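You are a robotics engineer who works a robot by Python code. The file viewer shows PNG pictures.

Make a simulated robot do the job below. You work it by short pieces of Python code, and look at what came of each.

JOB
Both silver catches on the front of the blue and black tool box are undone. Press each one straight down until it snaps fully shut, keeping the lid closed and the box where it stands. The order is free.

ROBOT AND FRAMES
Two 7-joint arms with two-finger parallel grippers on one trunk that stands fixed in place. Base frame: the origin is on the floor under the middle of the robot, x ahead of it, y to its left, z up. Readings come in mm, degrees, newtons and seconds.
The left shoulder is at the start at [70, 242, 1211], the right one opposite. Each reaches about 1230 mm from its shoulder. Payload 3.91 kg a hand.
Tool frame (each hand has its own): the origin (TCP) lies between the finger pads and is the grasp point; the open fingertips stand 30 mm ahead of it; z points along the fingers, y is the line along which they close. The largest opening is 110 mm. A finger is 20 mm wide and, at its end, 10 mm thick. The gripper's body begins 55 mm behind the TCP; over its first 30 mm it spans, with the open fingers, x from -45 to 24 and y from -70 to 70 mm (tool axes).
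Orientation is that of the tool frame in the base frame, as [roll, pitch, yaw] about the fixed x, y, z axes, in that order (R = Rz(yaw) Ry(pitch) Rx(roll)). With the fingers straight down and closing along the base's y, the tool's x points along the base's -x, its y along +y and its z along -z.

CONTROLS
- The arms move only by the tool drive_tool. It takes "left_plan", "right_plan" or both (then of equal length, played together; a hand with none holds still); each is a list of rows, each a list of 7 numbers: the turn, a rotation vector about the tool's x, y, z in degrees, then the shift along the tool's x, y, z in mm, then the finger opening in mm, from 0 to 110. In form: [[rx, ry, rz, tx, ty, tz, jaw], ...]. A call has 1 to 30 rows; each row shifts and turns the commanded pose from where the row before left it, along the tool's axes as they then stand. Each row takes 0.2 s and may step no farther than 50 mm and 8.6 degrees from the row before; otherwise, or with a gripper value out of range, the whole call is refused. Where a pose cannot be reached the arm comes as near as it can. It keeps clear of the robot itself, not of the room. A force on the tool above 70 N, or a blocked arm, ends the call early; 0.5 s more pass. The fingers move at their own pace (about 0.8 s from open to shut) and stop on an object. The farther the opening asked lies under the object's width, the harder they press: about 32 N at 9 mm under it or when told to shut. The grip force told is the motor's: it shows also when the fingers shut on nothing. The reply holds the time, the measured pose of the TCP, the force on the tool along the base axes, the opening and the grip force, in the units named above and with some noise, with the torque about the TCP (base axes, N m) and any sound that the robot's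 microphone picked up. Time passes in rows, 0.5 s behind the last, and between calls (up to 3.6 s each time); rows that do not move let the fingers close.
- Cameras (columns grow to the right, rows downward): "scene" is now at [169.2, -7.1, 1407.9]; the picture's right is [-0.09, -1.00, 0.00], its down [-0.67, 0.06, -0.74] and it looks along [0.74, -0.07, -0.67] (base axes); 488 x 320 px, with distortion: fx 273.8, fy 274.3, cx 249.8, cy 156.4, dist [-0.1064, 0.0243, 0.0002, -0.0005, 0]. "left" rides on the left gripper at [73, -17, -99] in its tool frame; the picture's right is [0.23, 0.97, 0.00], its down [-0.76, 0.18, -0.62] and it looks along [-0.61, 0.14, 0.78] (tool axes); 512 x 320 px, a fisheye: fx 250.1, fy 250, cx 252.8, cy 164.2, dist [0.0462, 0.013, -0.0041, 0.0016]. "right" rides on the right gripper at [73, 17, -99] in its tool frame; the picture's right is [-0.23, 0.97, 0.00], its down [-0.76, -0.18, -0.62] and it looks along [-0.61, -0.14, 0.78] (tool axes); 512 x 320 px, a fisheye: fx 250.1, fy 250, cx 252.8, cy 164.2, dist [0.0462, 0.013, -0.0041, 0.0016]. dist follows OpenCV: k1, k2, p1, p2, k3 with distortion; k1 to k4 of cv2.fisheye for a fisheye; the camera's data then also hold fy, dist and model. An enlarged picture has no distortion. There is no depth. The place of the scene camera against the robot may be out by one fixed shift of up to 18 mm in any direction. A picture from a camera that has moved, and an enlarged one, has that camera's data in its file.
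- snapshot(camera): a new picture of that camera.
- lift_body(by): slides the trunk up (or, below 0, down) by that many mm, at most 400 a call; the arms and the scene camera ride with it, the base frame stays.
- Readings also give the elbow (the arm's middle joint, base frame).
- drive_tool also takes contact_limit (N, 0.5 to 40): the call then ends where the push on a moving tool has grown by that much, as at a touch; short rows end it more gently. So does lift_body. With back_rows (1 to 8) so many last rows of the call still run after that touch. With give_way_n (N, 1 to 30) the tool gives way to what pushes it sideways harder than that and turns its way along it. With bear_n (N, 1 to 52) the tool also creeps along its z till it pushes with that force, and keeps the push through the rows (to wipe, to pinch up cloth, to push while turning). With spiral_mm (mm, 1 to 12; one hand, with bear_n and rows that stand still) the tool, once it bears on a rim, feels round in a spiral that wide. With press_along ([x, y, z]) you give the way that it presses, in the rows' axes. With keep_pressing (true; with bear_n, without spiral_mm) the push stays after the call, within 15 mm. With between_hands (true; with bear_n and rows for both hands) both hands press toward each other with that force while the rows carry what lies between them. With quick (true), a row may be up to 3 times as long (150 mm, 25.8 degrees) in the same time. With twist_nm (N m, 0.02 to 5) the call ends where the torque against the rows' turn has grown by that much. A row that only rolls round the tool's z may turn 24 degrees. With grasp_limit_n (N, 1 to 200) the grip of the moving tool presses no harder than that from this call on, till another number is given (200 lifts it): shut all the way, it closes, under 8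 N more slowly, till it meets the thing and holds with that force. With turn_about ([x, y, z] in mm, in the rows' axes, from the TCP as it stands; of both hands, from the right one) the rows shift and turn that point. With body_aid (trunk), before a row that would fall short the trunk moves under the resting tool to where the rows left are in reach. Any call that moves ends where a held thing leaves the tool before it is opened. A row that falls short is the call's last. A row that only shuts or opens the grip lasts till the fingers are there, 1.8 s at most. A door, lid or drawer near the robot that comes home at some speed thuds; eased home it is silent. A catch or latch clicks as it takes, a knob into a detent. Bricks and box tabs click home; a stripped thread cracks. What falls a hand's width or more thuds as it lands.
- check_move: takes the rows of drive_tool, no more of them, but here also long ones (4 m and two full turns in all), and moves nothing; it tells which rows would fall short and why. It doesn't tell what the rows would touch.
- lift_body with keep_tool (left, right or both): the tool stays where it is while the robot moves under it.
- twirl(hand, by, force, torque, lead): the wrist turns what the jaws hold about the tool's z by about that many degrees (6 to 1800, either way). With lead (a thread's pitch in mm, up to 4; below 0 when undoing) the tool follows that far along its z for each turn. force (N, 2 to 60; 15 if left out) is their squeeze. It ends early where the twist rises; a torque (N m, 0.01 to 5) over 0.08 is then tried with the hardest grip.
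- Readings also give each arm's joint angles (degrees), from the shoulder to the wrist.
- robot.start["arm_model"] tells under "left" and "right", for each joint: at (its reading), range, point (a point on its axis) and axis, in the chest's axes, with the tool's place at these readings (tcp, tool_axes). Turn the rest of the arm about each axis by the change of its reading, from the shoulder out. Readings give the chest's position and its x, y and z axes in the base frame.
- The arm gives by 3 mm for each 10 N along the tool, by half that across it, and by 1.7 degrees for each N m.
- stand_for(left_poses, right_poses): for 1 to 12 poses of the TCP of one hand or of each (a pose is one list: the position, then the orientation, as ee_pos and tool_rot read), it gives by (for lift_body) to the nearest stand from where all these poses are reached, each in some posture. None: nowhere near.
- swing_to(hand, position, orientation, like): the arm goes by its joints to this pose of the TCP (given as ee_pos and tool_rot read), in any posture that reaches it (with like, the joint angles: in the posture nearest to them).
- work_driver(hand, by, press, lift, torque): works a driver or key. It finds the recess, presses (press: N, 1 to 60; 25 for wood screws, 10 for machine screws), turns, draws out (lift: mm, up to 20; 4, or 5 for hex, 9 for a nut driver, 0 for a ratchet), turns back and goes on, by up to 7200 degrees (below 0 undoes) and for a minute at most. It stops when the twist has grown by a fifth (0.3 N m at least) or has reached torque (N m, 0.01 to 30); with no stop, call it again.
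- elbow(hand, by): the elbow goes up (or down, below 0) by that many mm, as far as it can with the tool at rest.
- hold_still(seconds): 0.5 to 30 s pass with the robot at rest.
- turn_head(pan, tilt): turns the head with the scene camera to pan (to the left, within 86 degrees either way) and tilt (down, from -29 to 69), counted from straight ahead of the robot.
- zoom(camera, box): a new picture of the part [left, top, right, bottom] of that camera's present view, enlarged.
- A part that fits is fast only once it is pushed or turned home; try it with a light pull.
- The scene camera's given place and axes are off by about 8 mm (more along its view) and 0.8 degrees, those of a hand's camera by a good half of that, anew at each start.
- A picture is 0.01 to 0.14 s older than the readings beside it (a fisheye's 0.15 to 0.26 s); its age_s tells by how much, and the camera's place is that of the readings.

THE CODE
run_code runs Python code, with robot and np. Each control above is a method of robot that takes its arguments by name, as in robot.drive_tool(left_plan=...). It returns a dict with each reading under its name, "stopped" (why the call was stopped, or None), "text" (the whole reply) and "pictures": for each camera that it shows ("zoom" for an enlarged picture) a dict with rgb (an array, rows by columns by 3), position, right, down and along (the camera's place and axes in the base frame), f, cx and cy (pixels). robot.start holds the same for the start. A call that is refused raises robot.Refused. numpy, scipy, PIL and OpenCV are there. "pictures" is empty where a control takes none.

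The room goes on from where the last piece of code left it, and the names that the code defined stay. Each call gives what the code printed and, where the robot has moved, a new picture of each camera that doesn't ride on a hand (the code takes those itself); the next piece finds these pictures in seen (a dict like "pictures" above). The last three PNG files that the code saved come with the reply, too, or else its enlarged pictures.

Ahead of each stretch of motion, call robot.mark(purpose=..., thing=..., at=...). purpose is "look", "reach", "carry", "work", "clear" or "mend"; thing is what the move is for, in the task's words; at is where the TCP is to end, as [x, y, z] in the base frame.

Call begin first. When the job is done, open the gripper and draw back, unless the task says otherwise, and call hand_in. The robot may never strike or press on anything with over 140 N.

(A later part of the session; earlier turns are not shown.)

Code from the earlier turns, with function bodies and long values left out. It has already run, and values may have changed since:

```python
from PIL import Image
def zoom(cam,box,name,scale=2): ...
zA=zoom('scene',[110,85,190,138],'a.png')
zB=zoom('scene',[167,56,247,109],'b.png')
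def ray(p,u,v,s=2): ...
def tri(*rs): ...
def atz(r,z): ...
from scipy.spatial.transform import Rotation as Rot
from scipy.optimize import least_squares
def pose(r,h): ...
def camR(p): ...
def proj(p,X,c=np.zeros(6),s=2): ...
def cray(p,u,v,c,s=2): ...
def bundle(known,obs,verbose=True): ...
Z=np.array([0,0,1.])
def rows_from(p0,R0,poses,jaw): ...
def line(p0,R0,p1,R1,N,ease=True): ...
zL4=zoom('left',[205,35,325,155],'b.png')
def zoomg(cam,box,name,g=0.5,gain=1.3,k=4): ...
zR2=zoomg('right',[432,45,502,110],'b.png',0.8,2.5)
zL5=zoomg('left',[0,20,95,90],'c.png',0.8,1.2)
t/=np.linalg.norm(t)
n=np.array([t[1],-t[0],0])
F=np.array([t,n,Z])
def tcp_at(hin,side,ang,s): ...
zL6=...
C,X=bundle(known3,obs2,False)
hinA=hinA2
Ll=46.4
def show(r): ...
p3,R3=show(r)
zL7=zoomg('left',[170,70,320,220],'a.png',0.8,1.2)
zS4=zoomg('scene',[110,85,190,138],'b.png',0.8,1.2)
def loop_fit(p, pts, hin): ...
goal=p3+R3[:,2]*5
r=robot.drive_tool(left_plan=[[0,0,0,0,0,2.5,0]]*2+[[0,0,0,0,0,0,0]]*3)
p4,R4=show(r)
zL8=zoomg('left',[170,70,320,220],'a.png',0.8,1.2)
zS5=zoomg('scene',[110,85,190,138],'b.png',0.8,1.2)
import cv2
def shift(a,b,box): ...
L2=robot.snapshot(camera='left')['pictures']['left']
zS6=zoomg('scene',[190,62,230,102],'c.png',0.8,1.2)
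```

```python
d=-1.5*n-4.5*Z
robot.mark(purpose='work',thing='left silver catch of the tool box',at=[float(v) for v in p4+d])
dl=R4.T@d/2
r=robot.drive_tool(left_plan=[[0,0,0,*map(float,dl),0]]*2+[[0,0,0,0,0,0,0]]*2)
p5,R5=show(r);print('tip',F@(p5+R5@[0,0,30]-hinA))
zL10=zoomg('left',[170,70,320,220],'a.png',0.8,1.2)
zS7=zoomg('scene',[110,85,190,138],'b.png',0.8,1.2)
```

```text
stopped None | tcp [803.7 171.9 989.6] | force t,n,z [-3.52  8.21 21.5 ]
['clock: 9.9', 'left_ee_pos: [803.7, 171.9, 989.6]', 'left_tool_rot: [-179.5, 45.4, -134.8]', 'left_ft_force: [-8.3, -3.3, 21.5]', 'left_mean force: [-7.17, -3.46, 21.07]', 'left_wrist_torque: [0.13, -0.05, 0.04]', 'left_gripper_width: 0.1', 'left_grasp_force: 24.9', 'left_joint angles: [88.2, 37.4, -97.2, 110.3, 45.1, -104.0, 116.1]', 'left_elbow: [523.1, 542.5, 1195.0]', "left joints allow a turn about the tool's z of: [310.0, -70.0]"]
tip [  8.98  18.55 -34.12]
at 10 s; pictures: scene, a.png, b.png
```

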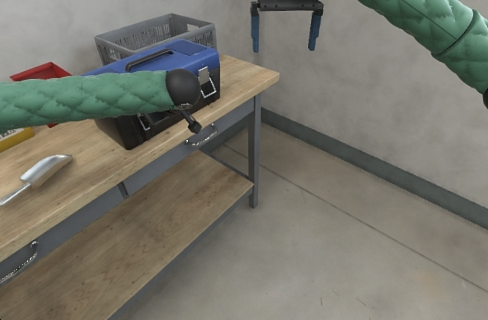

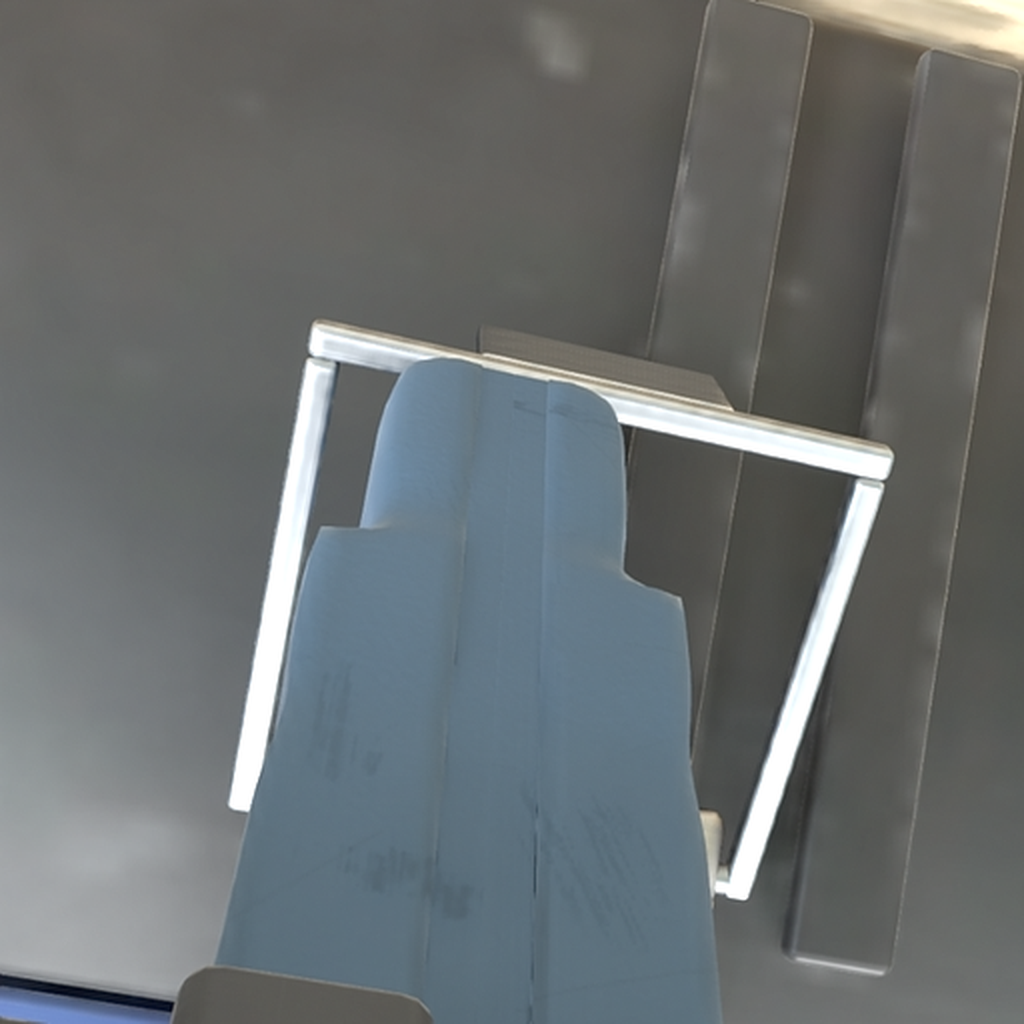

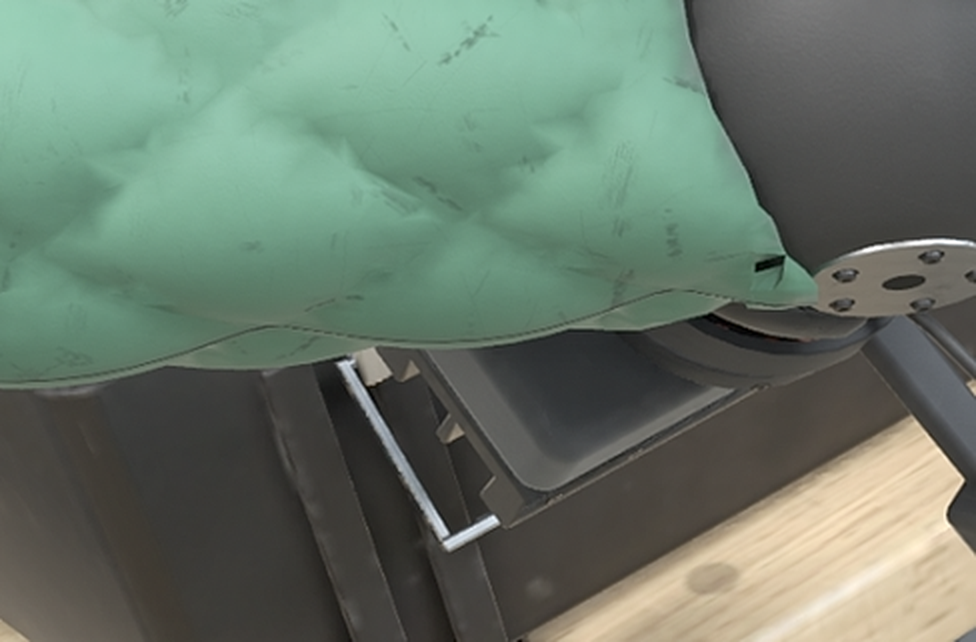

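```python
hinB=X['Bhl']+t*25.2
for a,b in [((452,97),(272,697)),((292,206),(738,768)),((404,249),(634,662))]:
    x,e=tri(cray(zB,*a,C[0]),cray(zL5,*b,C[1]));print(F@(x-hinB),e)
for k in ['Bptl','Bptr','Btl','Btr']: print(k,F@(X[k]-hinB))
for k in ['Aptl','Aptr','Apbl','Apbr','Arib']: print(k,F@(X[k]-hinA))
def atn(r_,hin,nn):
    o,d=r_;return o+d*((hin+n*nn-o)@n)/(d@n)
def att(r_,hin,tt):
    o,d=r_;return o+d*((hin+t*tt-o)@t)/(d@t)
# seam line: planes from two views
def nz(r_): o,d=r_;return (F@(o-hinA))[1:],(F@d)[1:]
def x2(a,b):
    s=np.linalg.solve(np.array([a[1],-b[1]]).T,b[0]-a[0]);return a[0]+a[1]*s[0]
print('seam',x2(nz(cray(zL4,600,688,C[1])),nz(cray(zL6,800,980,C[1]))))
for uv in [(300,655),(300,665),(297,688)]: print('top',uv,F@(atz(cray(zL4,*uv,C[1]),hinA[2]+44.5)-hinA))
for uv in [(508,680),(520,706)]: print('B side',uv,F@(att(cray(zL5,*uv,C[1]),hinB,-20.5)-hinB))
for k,b in {'knot':(670,550,760,610),'loop tip':(420,510,475,570),'spot':(515,570,570,610)}.items():
    print('scene',k,shift(zS5,zS7,b))
zS8=zoomg('scene',[190,62,230,102],'c.png',0.8,1.2)
for k,b in {'knot':(660,290,740,350),'plate top':(400,50,470,110),'tip':(550,430,610,490)}.items():
    print('sceneB',k,shift(zS6,zS8,b))
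```

```text
[ 5.14 -2.74 53.31] [0.1, 0.1]
[-52.    -1.73  44.63] [0.4, 0.4]
[-21.82   2.51  22.77] [0.2, 0.2]
Bptl [-20.54   3.24  44.37]
Bptr [17.71  3.2  43.72]
Btl [-25.33  22.91 -39.69]
Btr [ 24.82  22.86 -39.65]
Aptl [-19.17   2.77  43.81]
Aptr [19.07  2.43 43.2 ]
Apbl [-22.23   2.35  -7.01]
Apbr [22.02  2.01 -6.71]
Arib [-43.39  -0.64   6.6 ]
seam [-2.4  22.38]
top (300, 655) [ 0.57  3.62 44.5 ]
top (300, 665) [ 0.33  2.49 44.5 ]
top (297, 688) [ 0.08 -0.2  44.5 ]
B side (508, 680) [-20.5    3.96  43.79]
B side (520, 706) [-20.5    0.06  43.77]
scene knot (array([1.02, 1.26], dtype=float32), 0.999)
scene loop tip (array([1.48, 0.81], dtype=float32), 0.996)
scene spot (array([1.79, 0.54], dtype=float32), 0.89)
sceneB knot (array([0.02, 3.66], dtype=float32), 0.998)
sceneB plate top (array([0.38, 3.65], dtype=float32), 0.998)
sceneB tip (array([0.01, 2.93], dtype=float32), 0.993)
at 10 s; pictures: c.png
```

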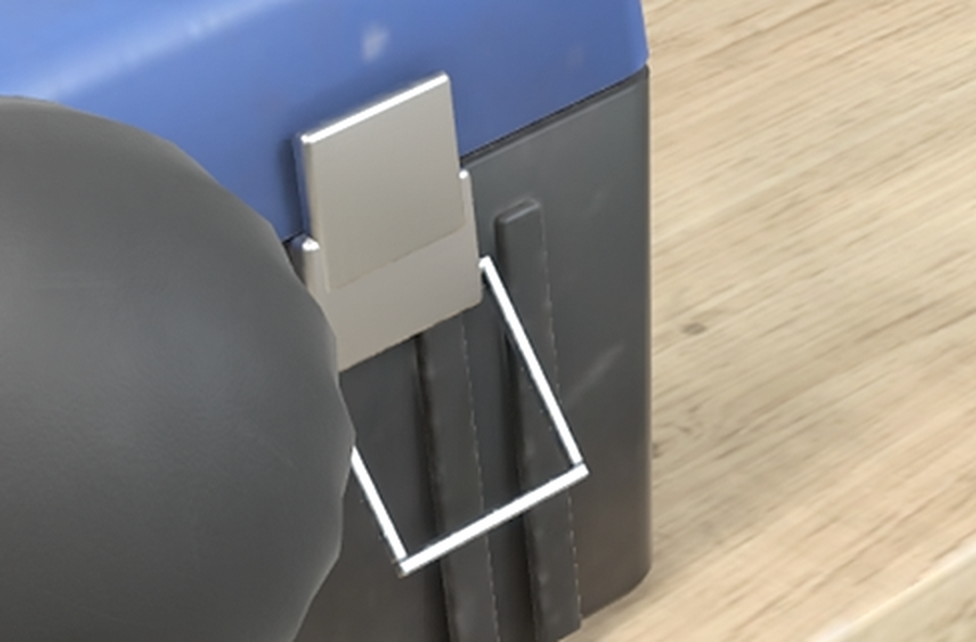

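```python
def lean(deg):
    a=np.radians(deg);z_=-n*np.sin(a)-Z*np.cos(a);x_=n*np.cos(a)-Z*np.sin(a)
    return np.array([x_,np.cross(z_,x_),z_]).T
Rv=lean(12)
E=np.array([-10,0,30.])   # inner edge of the fingertips
pc=p3+R3[:,2]*6+d;Rc=R3
e0=F@(pc+Rc@E-hinA);print(e0)
ctrl=np.array([e0,[6,20,0],[0,16,56],[0,2,54]])
N=10;P=[];rv=Rot.from_matrix(Rc.T@Rv).as_rotvec()
for i in range(1,N+1):
    s=i/N;s=s*s*(3-2*s)
    e=np.array([(1-s)**3,3*s*(1-s)**2,3*s*s*(1-s),s**3])@ctrl
    Q=Rc@Rot.from_rotvec(rv*s).as_matrix();P.append((hinA+F.T@e-Q@E,Q));print(e)
robot.mark(purpose='reach',thing='left silver catch of the tool box',at=[float(v) for v in P[-1][0]])
r=robot.drive_tool(left_plan=rows_from(pc,Rc,P,0))
p6,R6=show(r);print('edge',F@(p6+R6@E-hinA))
zL11=zoomg('left',[185,40,315,170],'a.png',0.8,1.2)
zS9=zoomg('scene',[115,78,175,118],'b.png',0.8,1.2)
zR4=zoomg('right',[452,55,512,115],'c.png',0.8,1.2)
```

```text
[  8.23   7.26 -35.49]
[  8.03   8.29 -32.47]
[  7.42  10.7  -23.84]
[  6.35  13.24 -10.41]
[ 4.9  14.78  6.19]
[ 3.28 14.66 23.31]
[ 1.8  12.77 37.98]
[ 0.74  9.6  47.97]
[ 0.18  6.04 52.83]
[ 0.01  3.15 54.03]
[ 0.  2. 54.]
stopped None | tcp [ 814.4  192.6 1083.3] | force t,n,z [-0.21 -0.64 -0.7 ]
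['clock: 12.2', 'left_ee_pos: [814.4, 192.6, 1083.3]', 'left_tool_rot: [-180.0, 12.1, -135.4]', 'left_ft_force: [0.3, 0.6, -0.7]', 'left_wrist_torque: [-0.01, -0.01, -0.03]', 'left_gripper_width: 0.1', 'left_grasp_force: 24.7', 'left_joint angles: [89.3, 42.2, -82.0, 102.6, 78.7, -100.1, 103.3]', 'left_elbow: [494.5, 577.6, 1215.1]', "left joints allow a turn about the tool's z of: [270.0, -70.0]"]
edge [ 1.8   1.65 53.41]
at 12 s; pictures: scene, a.png, b.png, c.png
```

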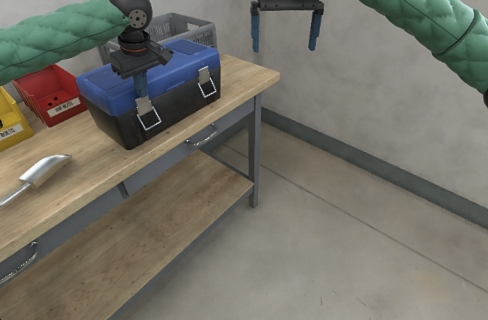

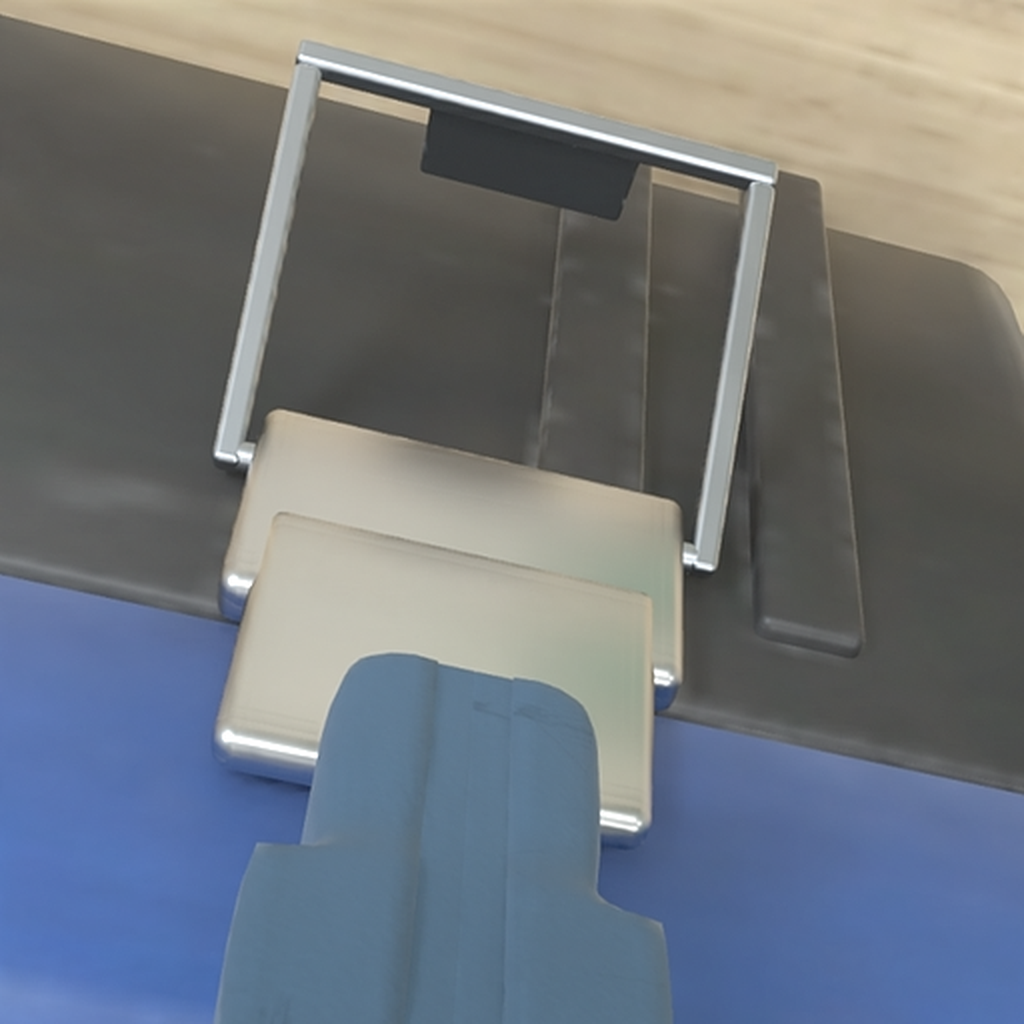

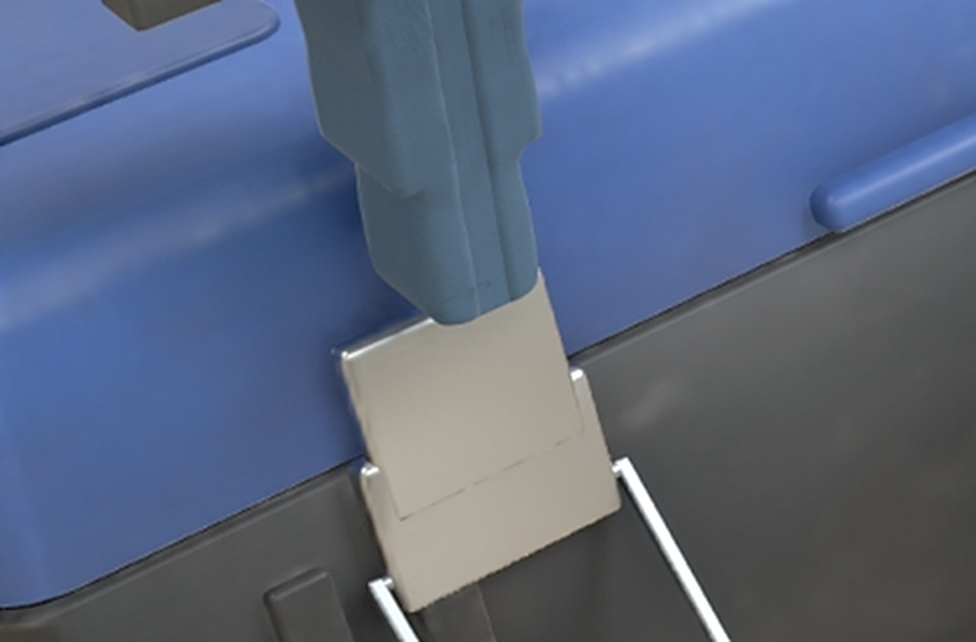

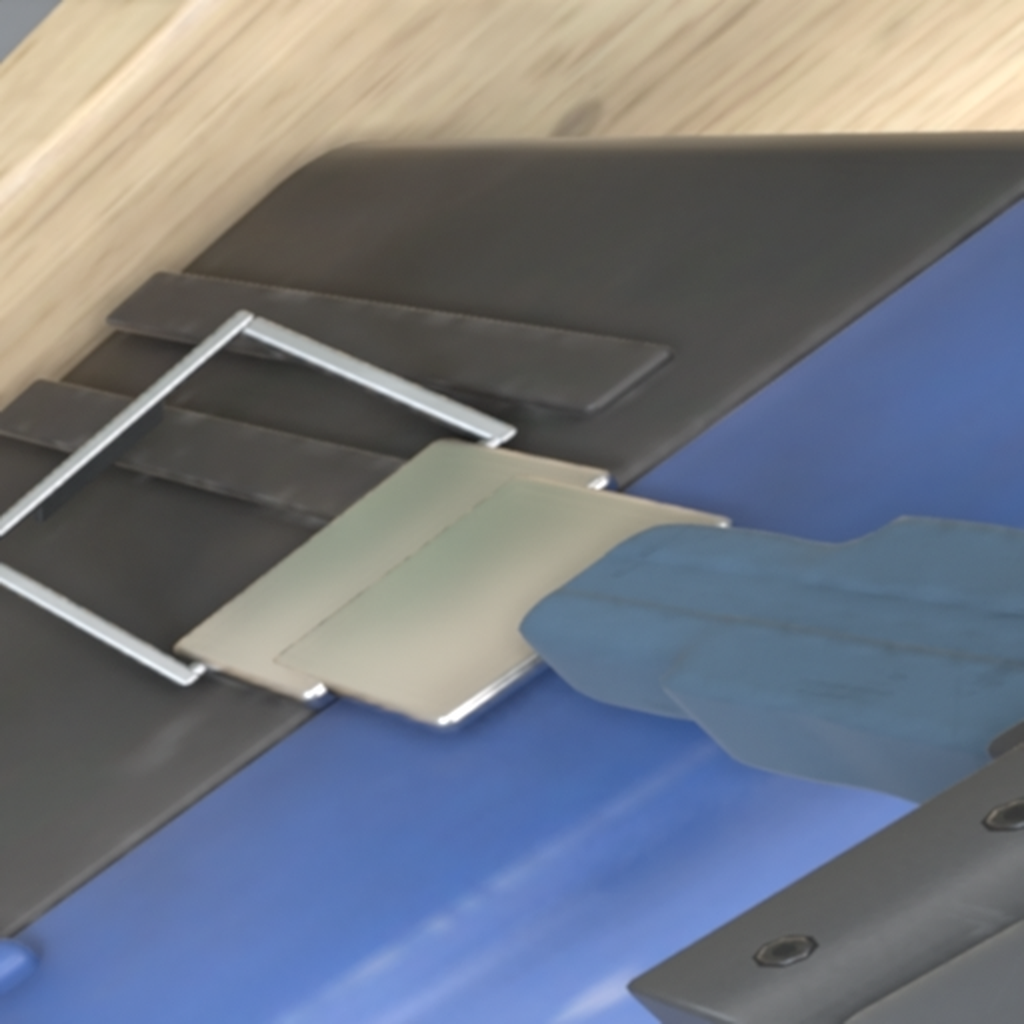

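```python
lf=loop_fit(zL11,[(762,174),(308,55),(707,562),(228,453)],hinA);print(lf)
f,e=tri(cray(zS9,494,309,C[0]),cray(zR4,573,573,C[2]));print('finger front',F@(f-hinA),e,'by reading',F@(p6+R6@[10,0,30]-hinA))
for nm,a,b,c in [('ptl',(343,354),(729,521),(648,825)),('hl',(378,586),(508,432),(707,562)),('low top l',(366,471),(604,478),(672,680)),('up bot l',(401,520),(508,476),(651,594)),('pbl',(410,612),(442,438),(681,502))]:
    x,e=tri(cray(zS9,*a,C[0]),cray(zR4,*b,C[2]));x3,e3=tri(cray(zS9,*a,C[0]),cray(zR4,*b,C[2]),cray(zL11,*c,C[1]));print(nm,F@(x-hinA),e,F@(x3-hinA),e3)
x3,e3=tri(cray(zS9,494,309,C[0]),cray(zR4,573,573,C[2]),cray(zL11,476,670,C[1]));print('finger3',F@(x3-hinA),e3)
```

```text
(array([28.66, -0.57,  0.32,  0.7 ]), np.float64(0.9765062667324407))
finger front [ 0.2  19.77 50.28] [0.5, 0.5] by reading [ 1.7  21.2  49.22]
ptl [-18.98   1.29  44.02] [0.1, 0.1] [-19.1    2.11  44.16] [0.5, 0.4, 0.7]
hl [-25.58  -0.53   0.71] [0.2, 0.2] [-25.68  -0.     0.93] [0.1, 0.4, 0.4]
low top l [-21.39   0.52  22.19] [0.0, 0.0] [-21.53   1.13  22.4 ] [0.2, 0.4, 0.4]
up bot l [-18.31   1.1   10.68] [0.4, 0.4] [-18.67   2.    11.13] [0.5, 0.7, 0.7]
pbl [-22.03   0.6   -6.23] [0.0, 0.0] [-22.22   1.58  -5.81] [0.3, 0.6, 0.6]
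finger3 [-0.08 20.75 50.55] [0.8, 0.7, 0.8]
at 12 s; pictures: none, as the robot has not moved
```

```python
P=[(p6-n*2-Z*2,R6),(p6-n*2.7-Z*5,R6)]+[(p6-n*2.7-Z*(5+3*i),R6) for i in range(1,10)]
robot.mark(purpose='work',thing='left silver catch of the tool box',at=[float(v) for v in P[-1][0]])
r=robot.drive_tool(left_plan=rows_from(p6,R6,P,0),contact_limit=22)
p7,R7=show(r);print('edge',F@(p7+R7@E-hinA))
zL12=zoomg('left',[185,40,315,170],'a.png',0.8,1.2)
zS10=zoomg('scene',[110,85,190,138],'b.png',0.8,1.2)
zR5=zoomg('right',[440,50,512,115],'c.png',0.8,1.2)
```

```text
stopped stopped in row 8 (left hand): the force on the tool changed by as much as was asked; the commanded pose now lies on the row's line, as far along as the tool got | tcp [ 815.1  197.  1076.1] | force t,n,z [ 1.34 -0.64  1.6 ]
['clock: 14.4', 'left_ee_pos: [815.1, 197.0, 1076.1]', 'left_tool_rot: [-180.0, 12.3, -135.4]', 'left_ft_force: [1.4, -0.5, 1.6]', 'left_wrist_torque: [0.02, -0.05, -0.01]', 'left_gripper_width: 0.1', 'left_grasp_force: 24.8', 'left_joint angles: [88.4, 42.3, -82.0, 102.5, 77.7, -99.7, 102.9]', 'left_elbow: [492.5, 578.3, 1208.9]', "left joints allow a turn about the tool's z of: [270.0, -70.0]", "stopped in row 8 (left hand): the force on the tool changed by as much as was asked; the commanded pose now lies on the row's line, as far along as the tool got"]
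edge [-0.82 -2.05 46.27]
at 14 s; pictures: scene, a.png, b.png, c.png
```

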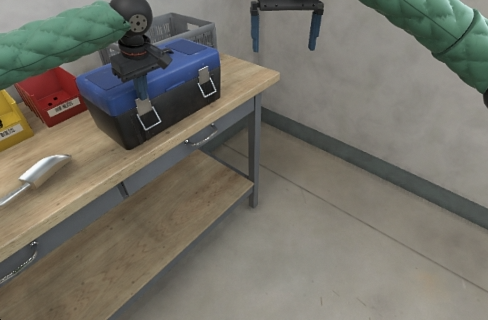

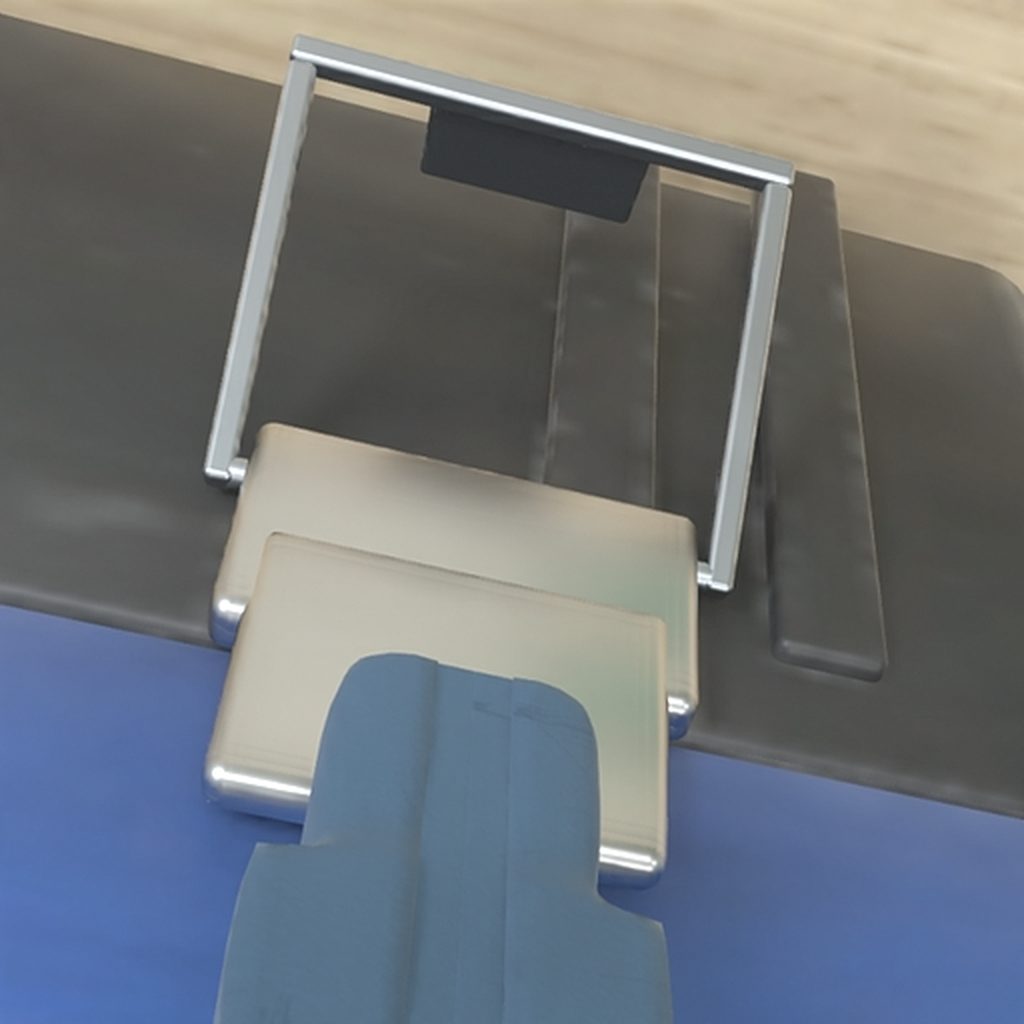

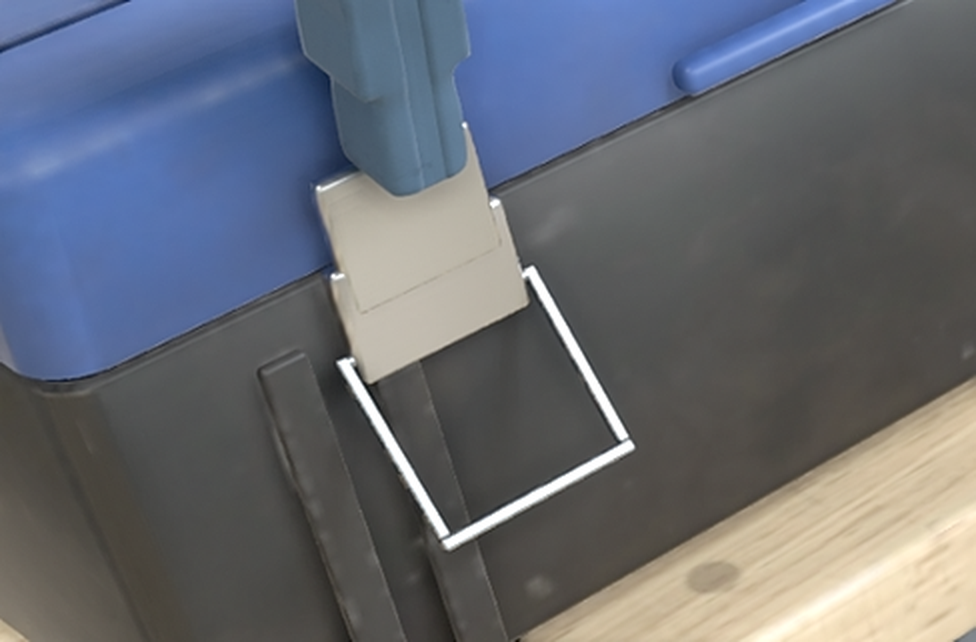

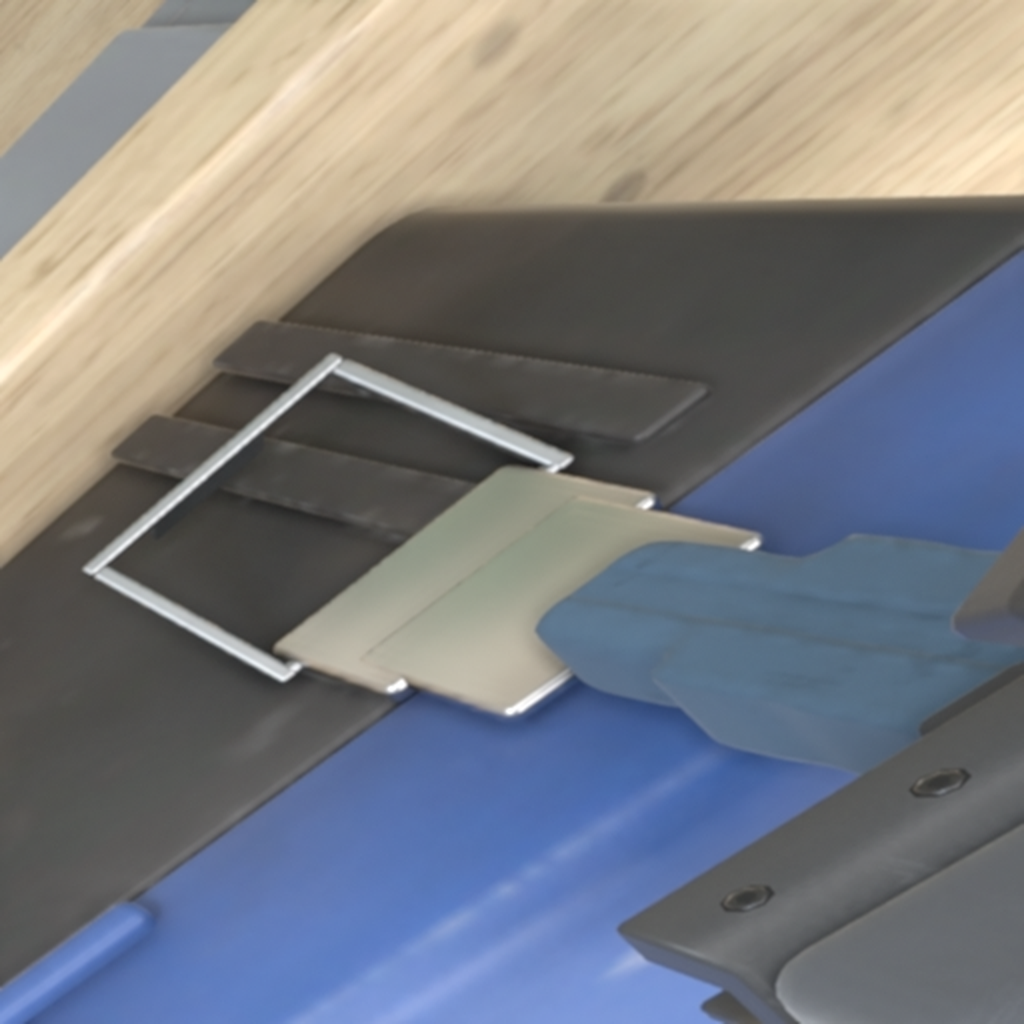

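```python
# fit the camera to fixed box points, then read where loop and plates lie
ref={'rib1 top l':((644,632),(865,643),(888,666)),'rib1 top r':((553,616),(756,627),(773,648)),'rib1 bot l':((586,372),(820,180),(833,179))}
for p,pts in [(zL4,[(540,296),(175,203),(510,571),(112,480)]),(zL11,[(762,174),(308,55),(707,562),(228,453)]),(zL12,[(779,175),(303,50),(723,581),(218,468)])]:
    print(loop_fit(p,pts,hinA))
def crop(p,box,k=3):
    im=Image.fromarray(p['rgb']).resize((p['rgb'].shape[1]*2,p['rgb'].shape[0]*2),Image.LANCZOS).crop(box);return im.resize((im.width*k,im.height*k),Image.LANCZOS)
for k,b in {'knot':(670,540,760,610),'tip l':(425,505,485,565),'tip r':(600,410,660,470),'hinge l':(325,335,365,385),'ribtop':(245,330,325,400),'spot':(510,555,575,610),'plate tl':(300,160,335,215),'lid tab':(660,40,740,110)}.items():
    print('scene',k,shift(zA,zS10,b))
zR6=zoomg('right',[432,45,502,110],'b.png',0.8,2.5)
for k,b in {'tip l':(380,345,460,420),'tip r':(130,560,220,630),'hinge r':(330,670,400,740),'hinge l':(630,450,700,500),'ribtop':(730,380,850,480),'rib1bot':(270,310,370,400),'rib2bot':(160,410,260,500)}.items():
    print('right',k,shift(zR2,zR6,b))
```

```text
(array([29.25,  0.16,  0.39,  1.16]), np.float64(2.5898951875891885))
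(array([28.66, -0.57,  0.32,  0.7 ]), np.float64(0.9765062667324407))
(array([28.06,  0.86, -0.74,  2.32]), np.float64(1.6830485780025073))
scene knot (array([-3.8,  7.5], dtype=float32), 0.911)
scene tip l (array([-8.27,  8.55], dtype=float32), 0.997)
scene tip r (array([-8.03,  8.51], dtype=float32), 0.998)
scene hinge l (array([-8.09,  9.28], dtype=float32), 0.997)
scene ribtop (array([-6.48,  9.33], dtype=float32), 0.787)
scene spot (array([-7.35,  7.48], dtype=float32), 0.996)
scene plate tl None
scene lid tab (array([-4.38,  8.91], dtype=float32), 0.909)
right tip l (array([15.23, -1.14], dtype=float32), 0.998)
right tip r (array([12.83, -0.46], dtype=float32), 0.984)
right hinge r (array([14.88,  0.1 ], dtype=float32), 0.989)
right hinge l (array([17.18, -0.93], dtype=float32), 0.996)
right ribtop (array([17.5 , -1.11], dtype=float32), 0.974)
right rib1bot (array([15.6 , -1.66], dtype=float32), 0.985)
right rib2bot (array([14.6 , -0.44], dtype=float32), 0.979)
at 14 s; pictures: b.png
```

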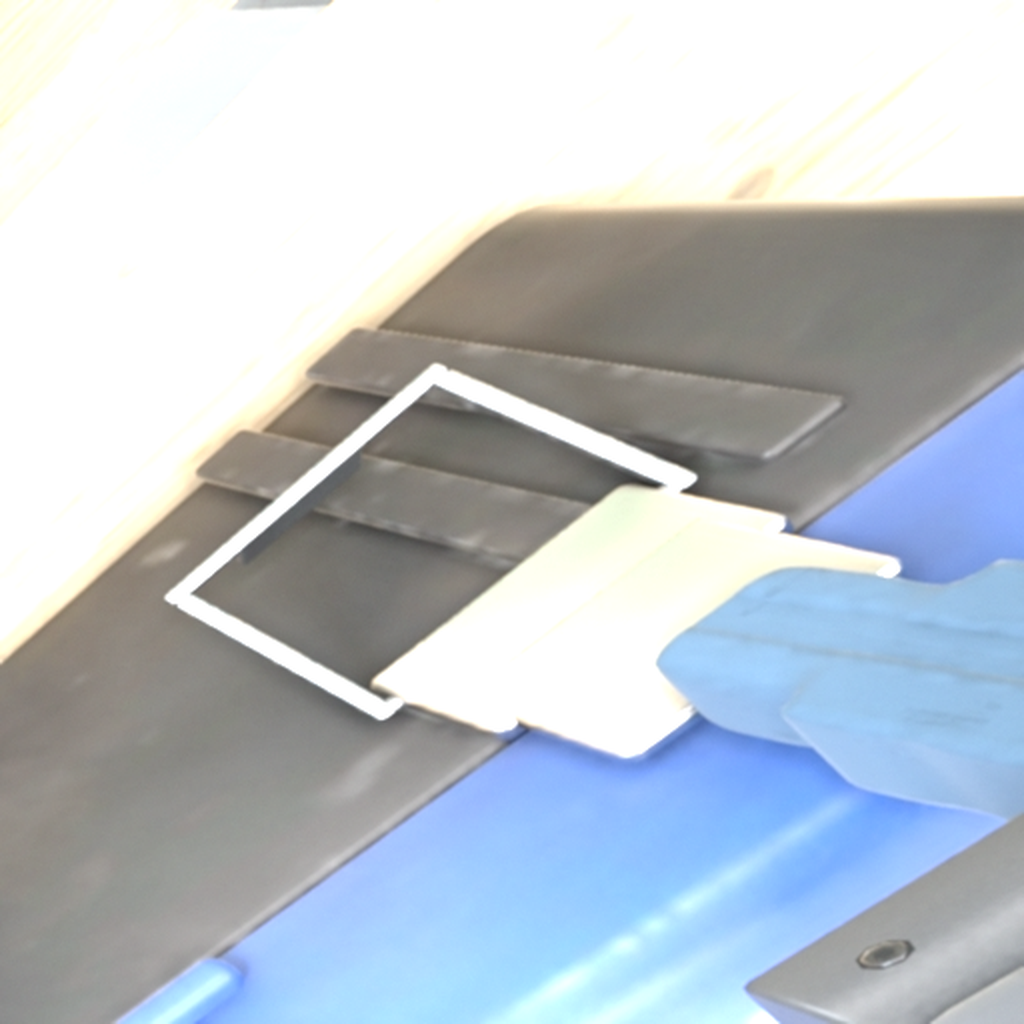

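```python
d2=-Z*15-n*1.0
robot.mark(purpose='work',thing='left silver catch of the tool box',at=[float(v) for v in p7+d2])
dl=R7.T@d2/4
r=robot.drive_tool(left_plan=[[0,0,0,*map(float,dl),0]]*4+[[0,0,0,0,0,0,0]]*2)
p8,R8=show(r);print('edge',F@(p8+R8@E-hinA))
zL13=zoomg('left',[185,40,315,170],'a.png',0.8,1.2)
zS11=zoomg('scene',[110,85,190,138],'b.png',0.8,1.2)
```

```text
stopped None | tcp [ 815.6  197.2 1074. ] | force t,n,z [ 0.77 -3.32 35.1 ]
['clock: 15.6', 'left_ee_pos: [815.6, 197.2, 1074.0]', 'left_tool_rot: [-179.6, 13.5, -135.3]', 'left_ft_force: [2.9, 1.8, 35.1]', 'left_mean force: [4.0, 2.04, 34.88]', 'left_wrist_torque: [0.37, -0.3, -0.06]', 'left_gripper_width: 0.1', 'left_grasp_force: 25.7', 'left_joint angles: [88.2, 42.2, -82.0, 102.5, 76.5, -99.5, 102.9]', 'left_elbow: [493.6, 579.2, 1204.4]', "left joints allow a turn about the tool's z of: [270.0, -70.0]"]
edge [-0.42 -3.11 44.51]
at 16 s; pictures: scene, a.png, b.png
```

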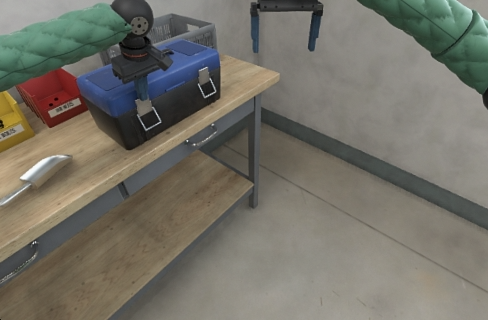

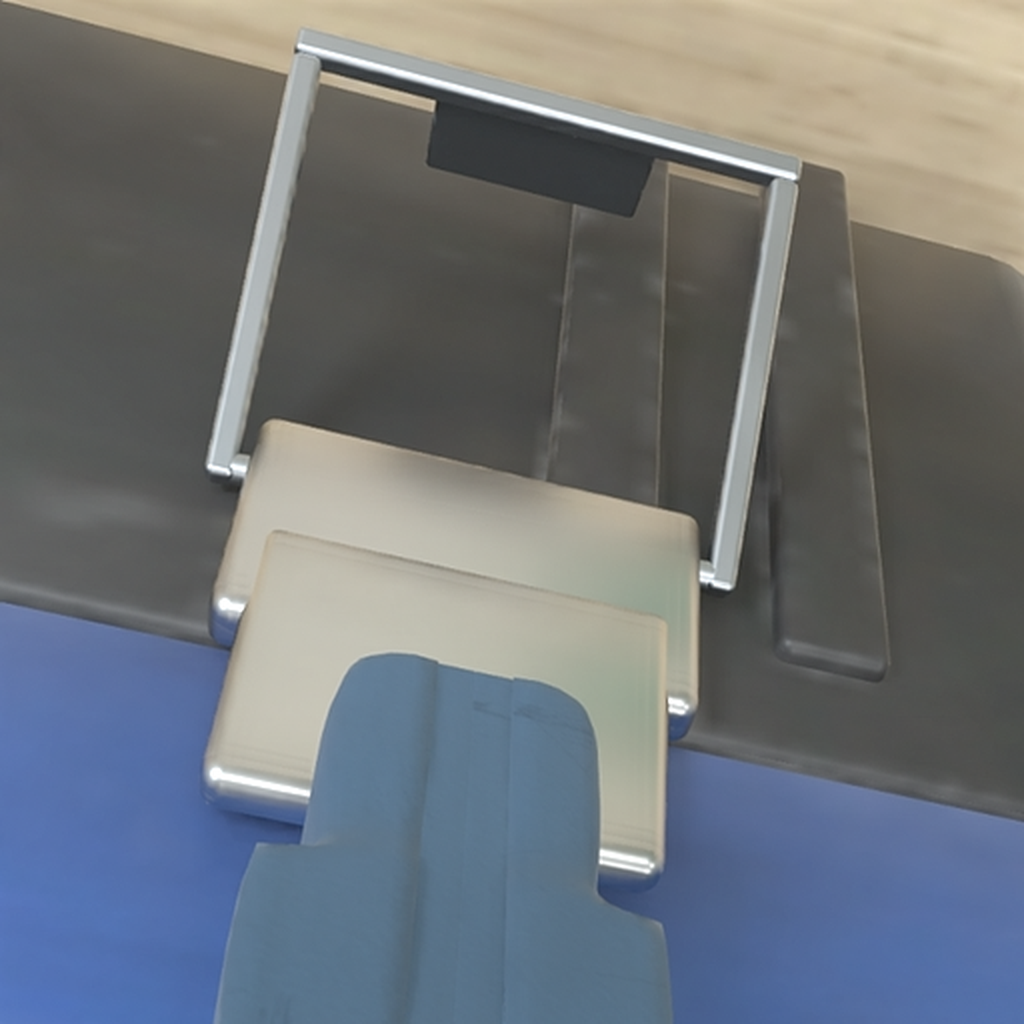

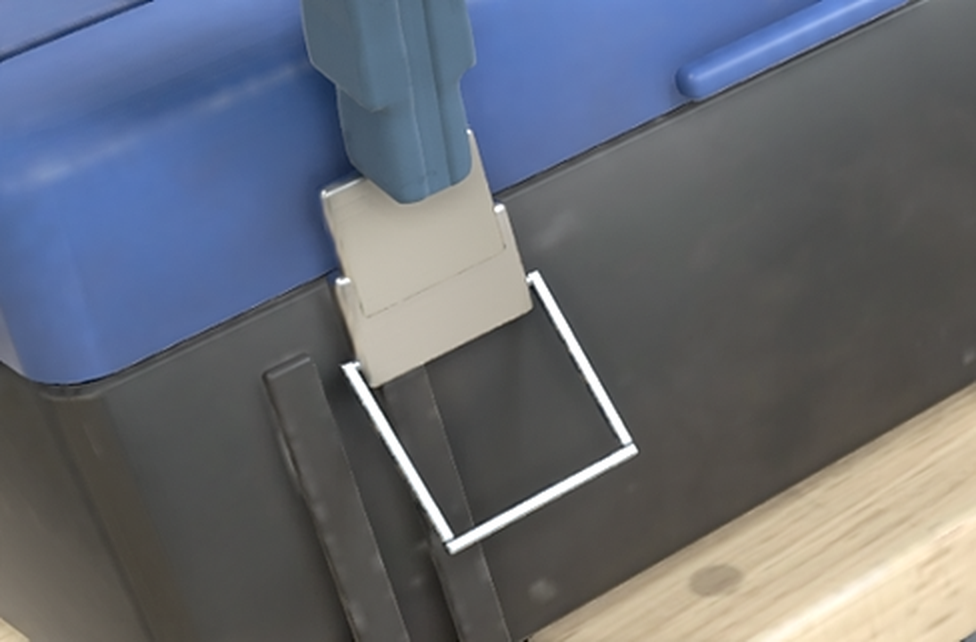

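```python
from scipy.interpolate import PchipInterpolator
Rw=lean(38)
pc=p7+d2-Z*0.5;Rc=R7
e0=F@(pc+Rc@E-hinA);print(e0)
way=np.array([e0,[0,-2,48],[1,9,53],[3,19,36],[6,20,-5],[6.5,18.4,-28]]);ts=[0,2,3.6,5.2,7.4,10]
ang=PchipInterpolator([0,2,5,10],[0,0,.3,1]);cv=PchipInterpolator(ts,way)
rv=Rot.from_matrix(Rc.T@Rw).as_rotvec();P=[]
for i in range(1,11):
    Q=Rc@Rot.from_rotvec(rv*float(ang(i))).as_matrix();P.append((hinA+F.T@cv(i)-Q@E,Q))
robot.mark(purpose='reach',thing='left silver catch of the tool box',at=[float(v) for v in P[-1][0]])
r=robot.drive_tool(left_plan=rows_from(pc,Rc,P,0))
p9,R9=show(r);print('edge',F@(p9+R9@E-hinA))
zL14=zoomg('left',[170,70,320,220],'a.png',0.8,1.2)
```

```text
[-0.82 -3.05 30.77]
stopped None | tcp [799.1 169.6 992.1] | force t,n,z [ 0.07 -0.92  0.3 ]
['clock: 18.1', 'left_ee_pos: [799.1, 169.6, 992.1]', 'left_tool_rot: [179.7, 37.9, -135.0]', 'left_ft_force: [0.7, 0.6, 0.3]', 'left_wrist_torque: [0.04, 0.02, 0.02]', 'left_gripper_width: 0.1', 'left_grasp_force: 25.0', 'left_joint angles: [87.3, 38.3, -93.6, 110.2, 51.7, -102.8, 114.7]', 'left_elbow: [518.0, 549.3, 1190.3]', "left joints allow a turn about the tool's z of: [300.0, -70.0]"]
edge [  7.01  18.47 -28.08]
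at 18 s; pictures: scene, a.png
```

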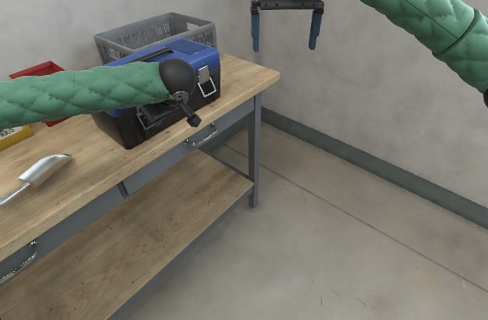

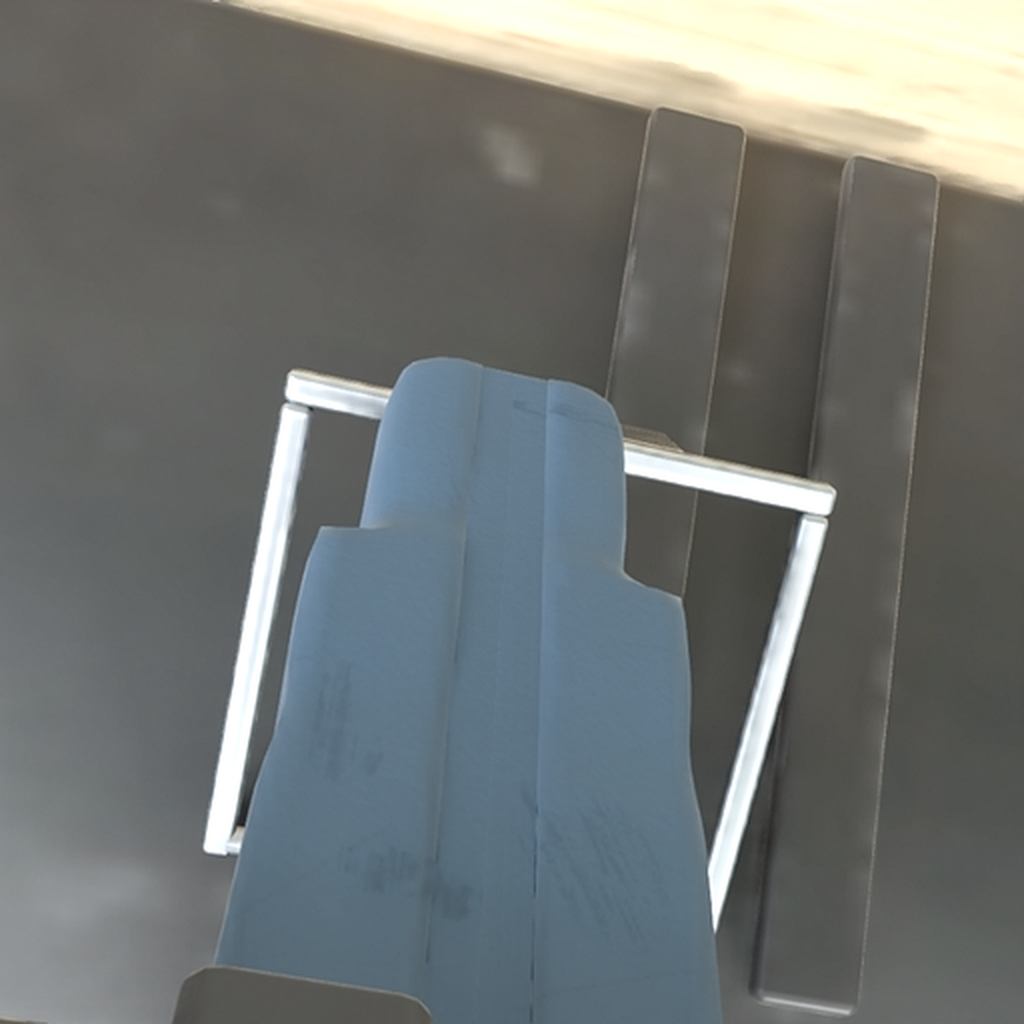

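```python
lf,c=loop_fit(zL14,[(817,498),(302,388),None,(218,843)],hinA);print(lf,c)
a=np.radians(lf[0]);bar=hinA+F.T@lf[1:]+n*Ll*np.sin(a)-Z*Ll*np.cos(a)
b=R9.T@(bar-p9);drop=(b[2]-31.4)/(-R9[2,2]);print('bar in tool',b,'drop',drop,'s',(R9.T@(bar-p9+Z*drop))[0])
assert 3<drop<12
q0=p9-Z*drop;d3=-n*8-Z*16
P=[(p9-Z*drop/2,R9),(q0,R9)]+[(q0+d3*i/5,R9) for i in range(1,6)]+[(q0+d3,R9)]*2
robot.mark(purpose='work',thing='left silver catch of the tool box',at=[float(v) for v in P[-1][0]])
r=robot.drive_tool(left_plan=rows_from(p9,R9,P,0));pc,Rc=P[-1]
p10,R10=show(r);print('edge',F@(p10+R10@E-hinA))
zL15=zoomg('left',[170,70,320,220],'a.png',0.8,1.2)
zS12=zoomg('scene',[110,85,190,138],'b.png',0.8,1.2)
```

```text
[30.06  1.11 -0.46 -0.96] 1.4208906849845349
bar in tool [ 1.4   5.86 37.67] drop 7.949850111665603 s -3.4837472980952735
stopped None | tcp [799.  169.2 982.8] | force t,n,z [-7.97 14.37 39.6 ]
['clock: 20.0', 'left_ee_pos: [799.0, 169.2, 982.8]', 'left_tool_rot: [-179.9, 39.1, -134.6]', 'left_ft_force: [-15.8, -4.5, 39.6]', 'left_mean force: [-15.64, -4.36, 38.35]', 'left_wrist_torque: [0.47, -0.36, 0.14]', 'left_gripper_width: 0.1', 'left_grasp_force: 24.9', 'left_joint angles: [86.5, 38.0, -94.5, 109.4, 49.8, -102.0, 114.9]', 'left_elbow: [519.6, 543.8, 1186.7]', "left joints allow a turn about the tool's z of: [300.0, -70.0]"]
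edge [  7.24  18.46 -36.83]
at 20 s; pictures: scene, a.png, b.png
```

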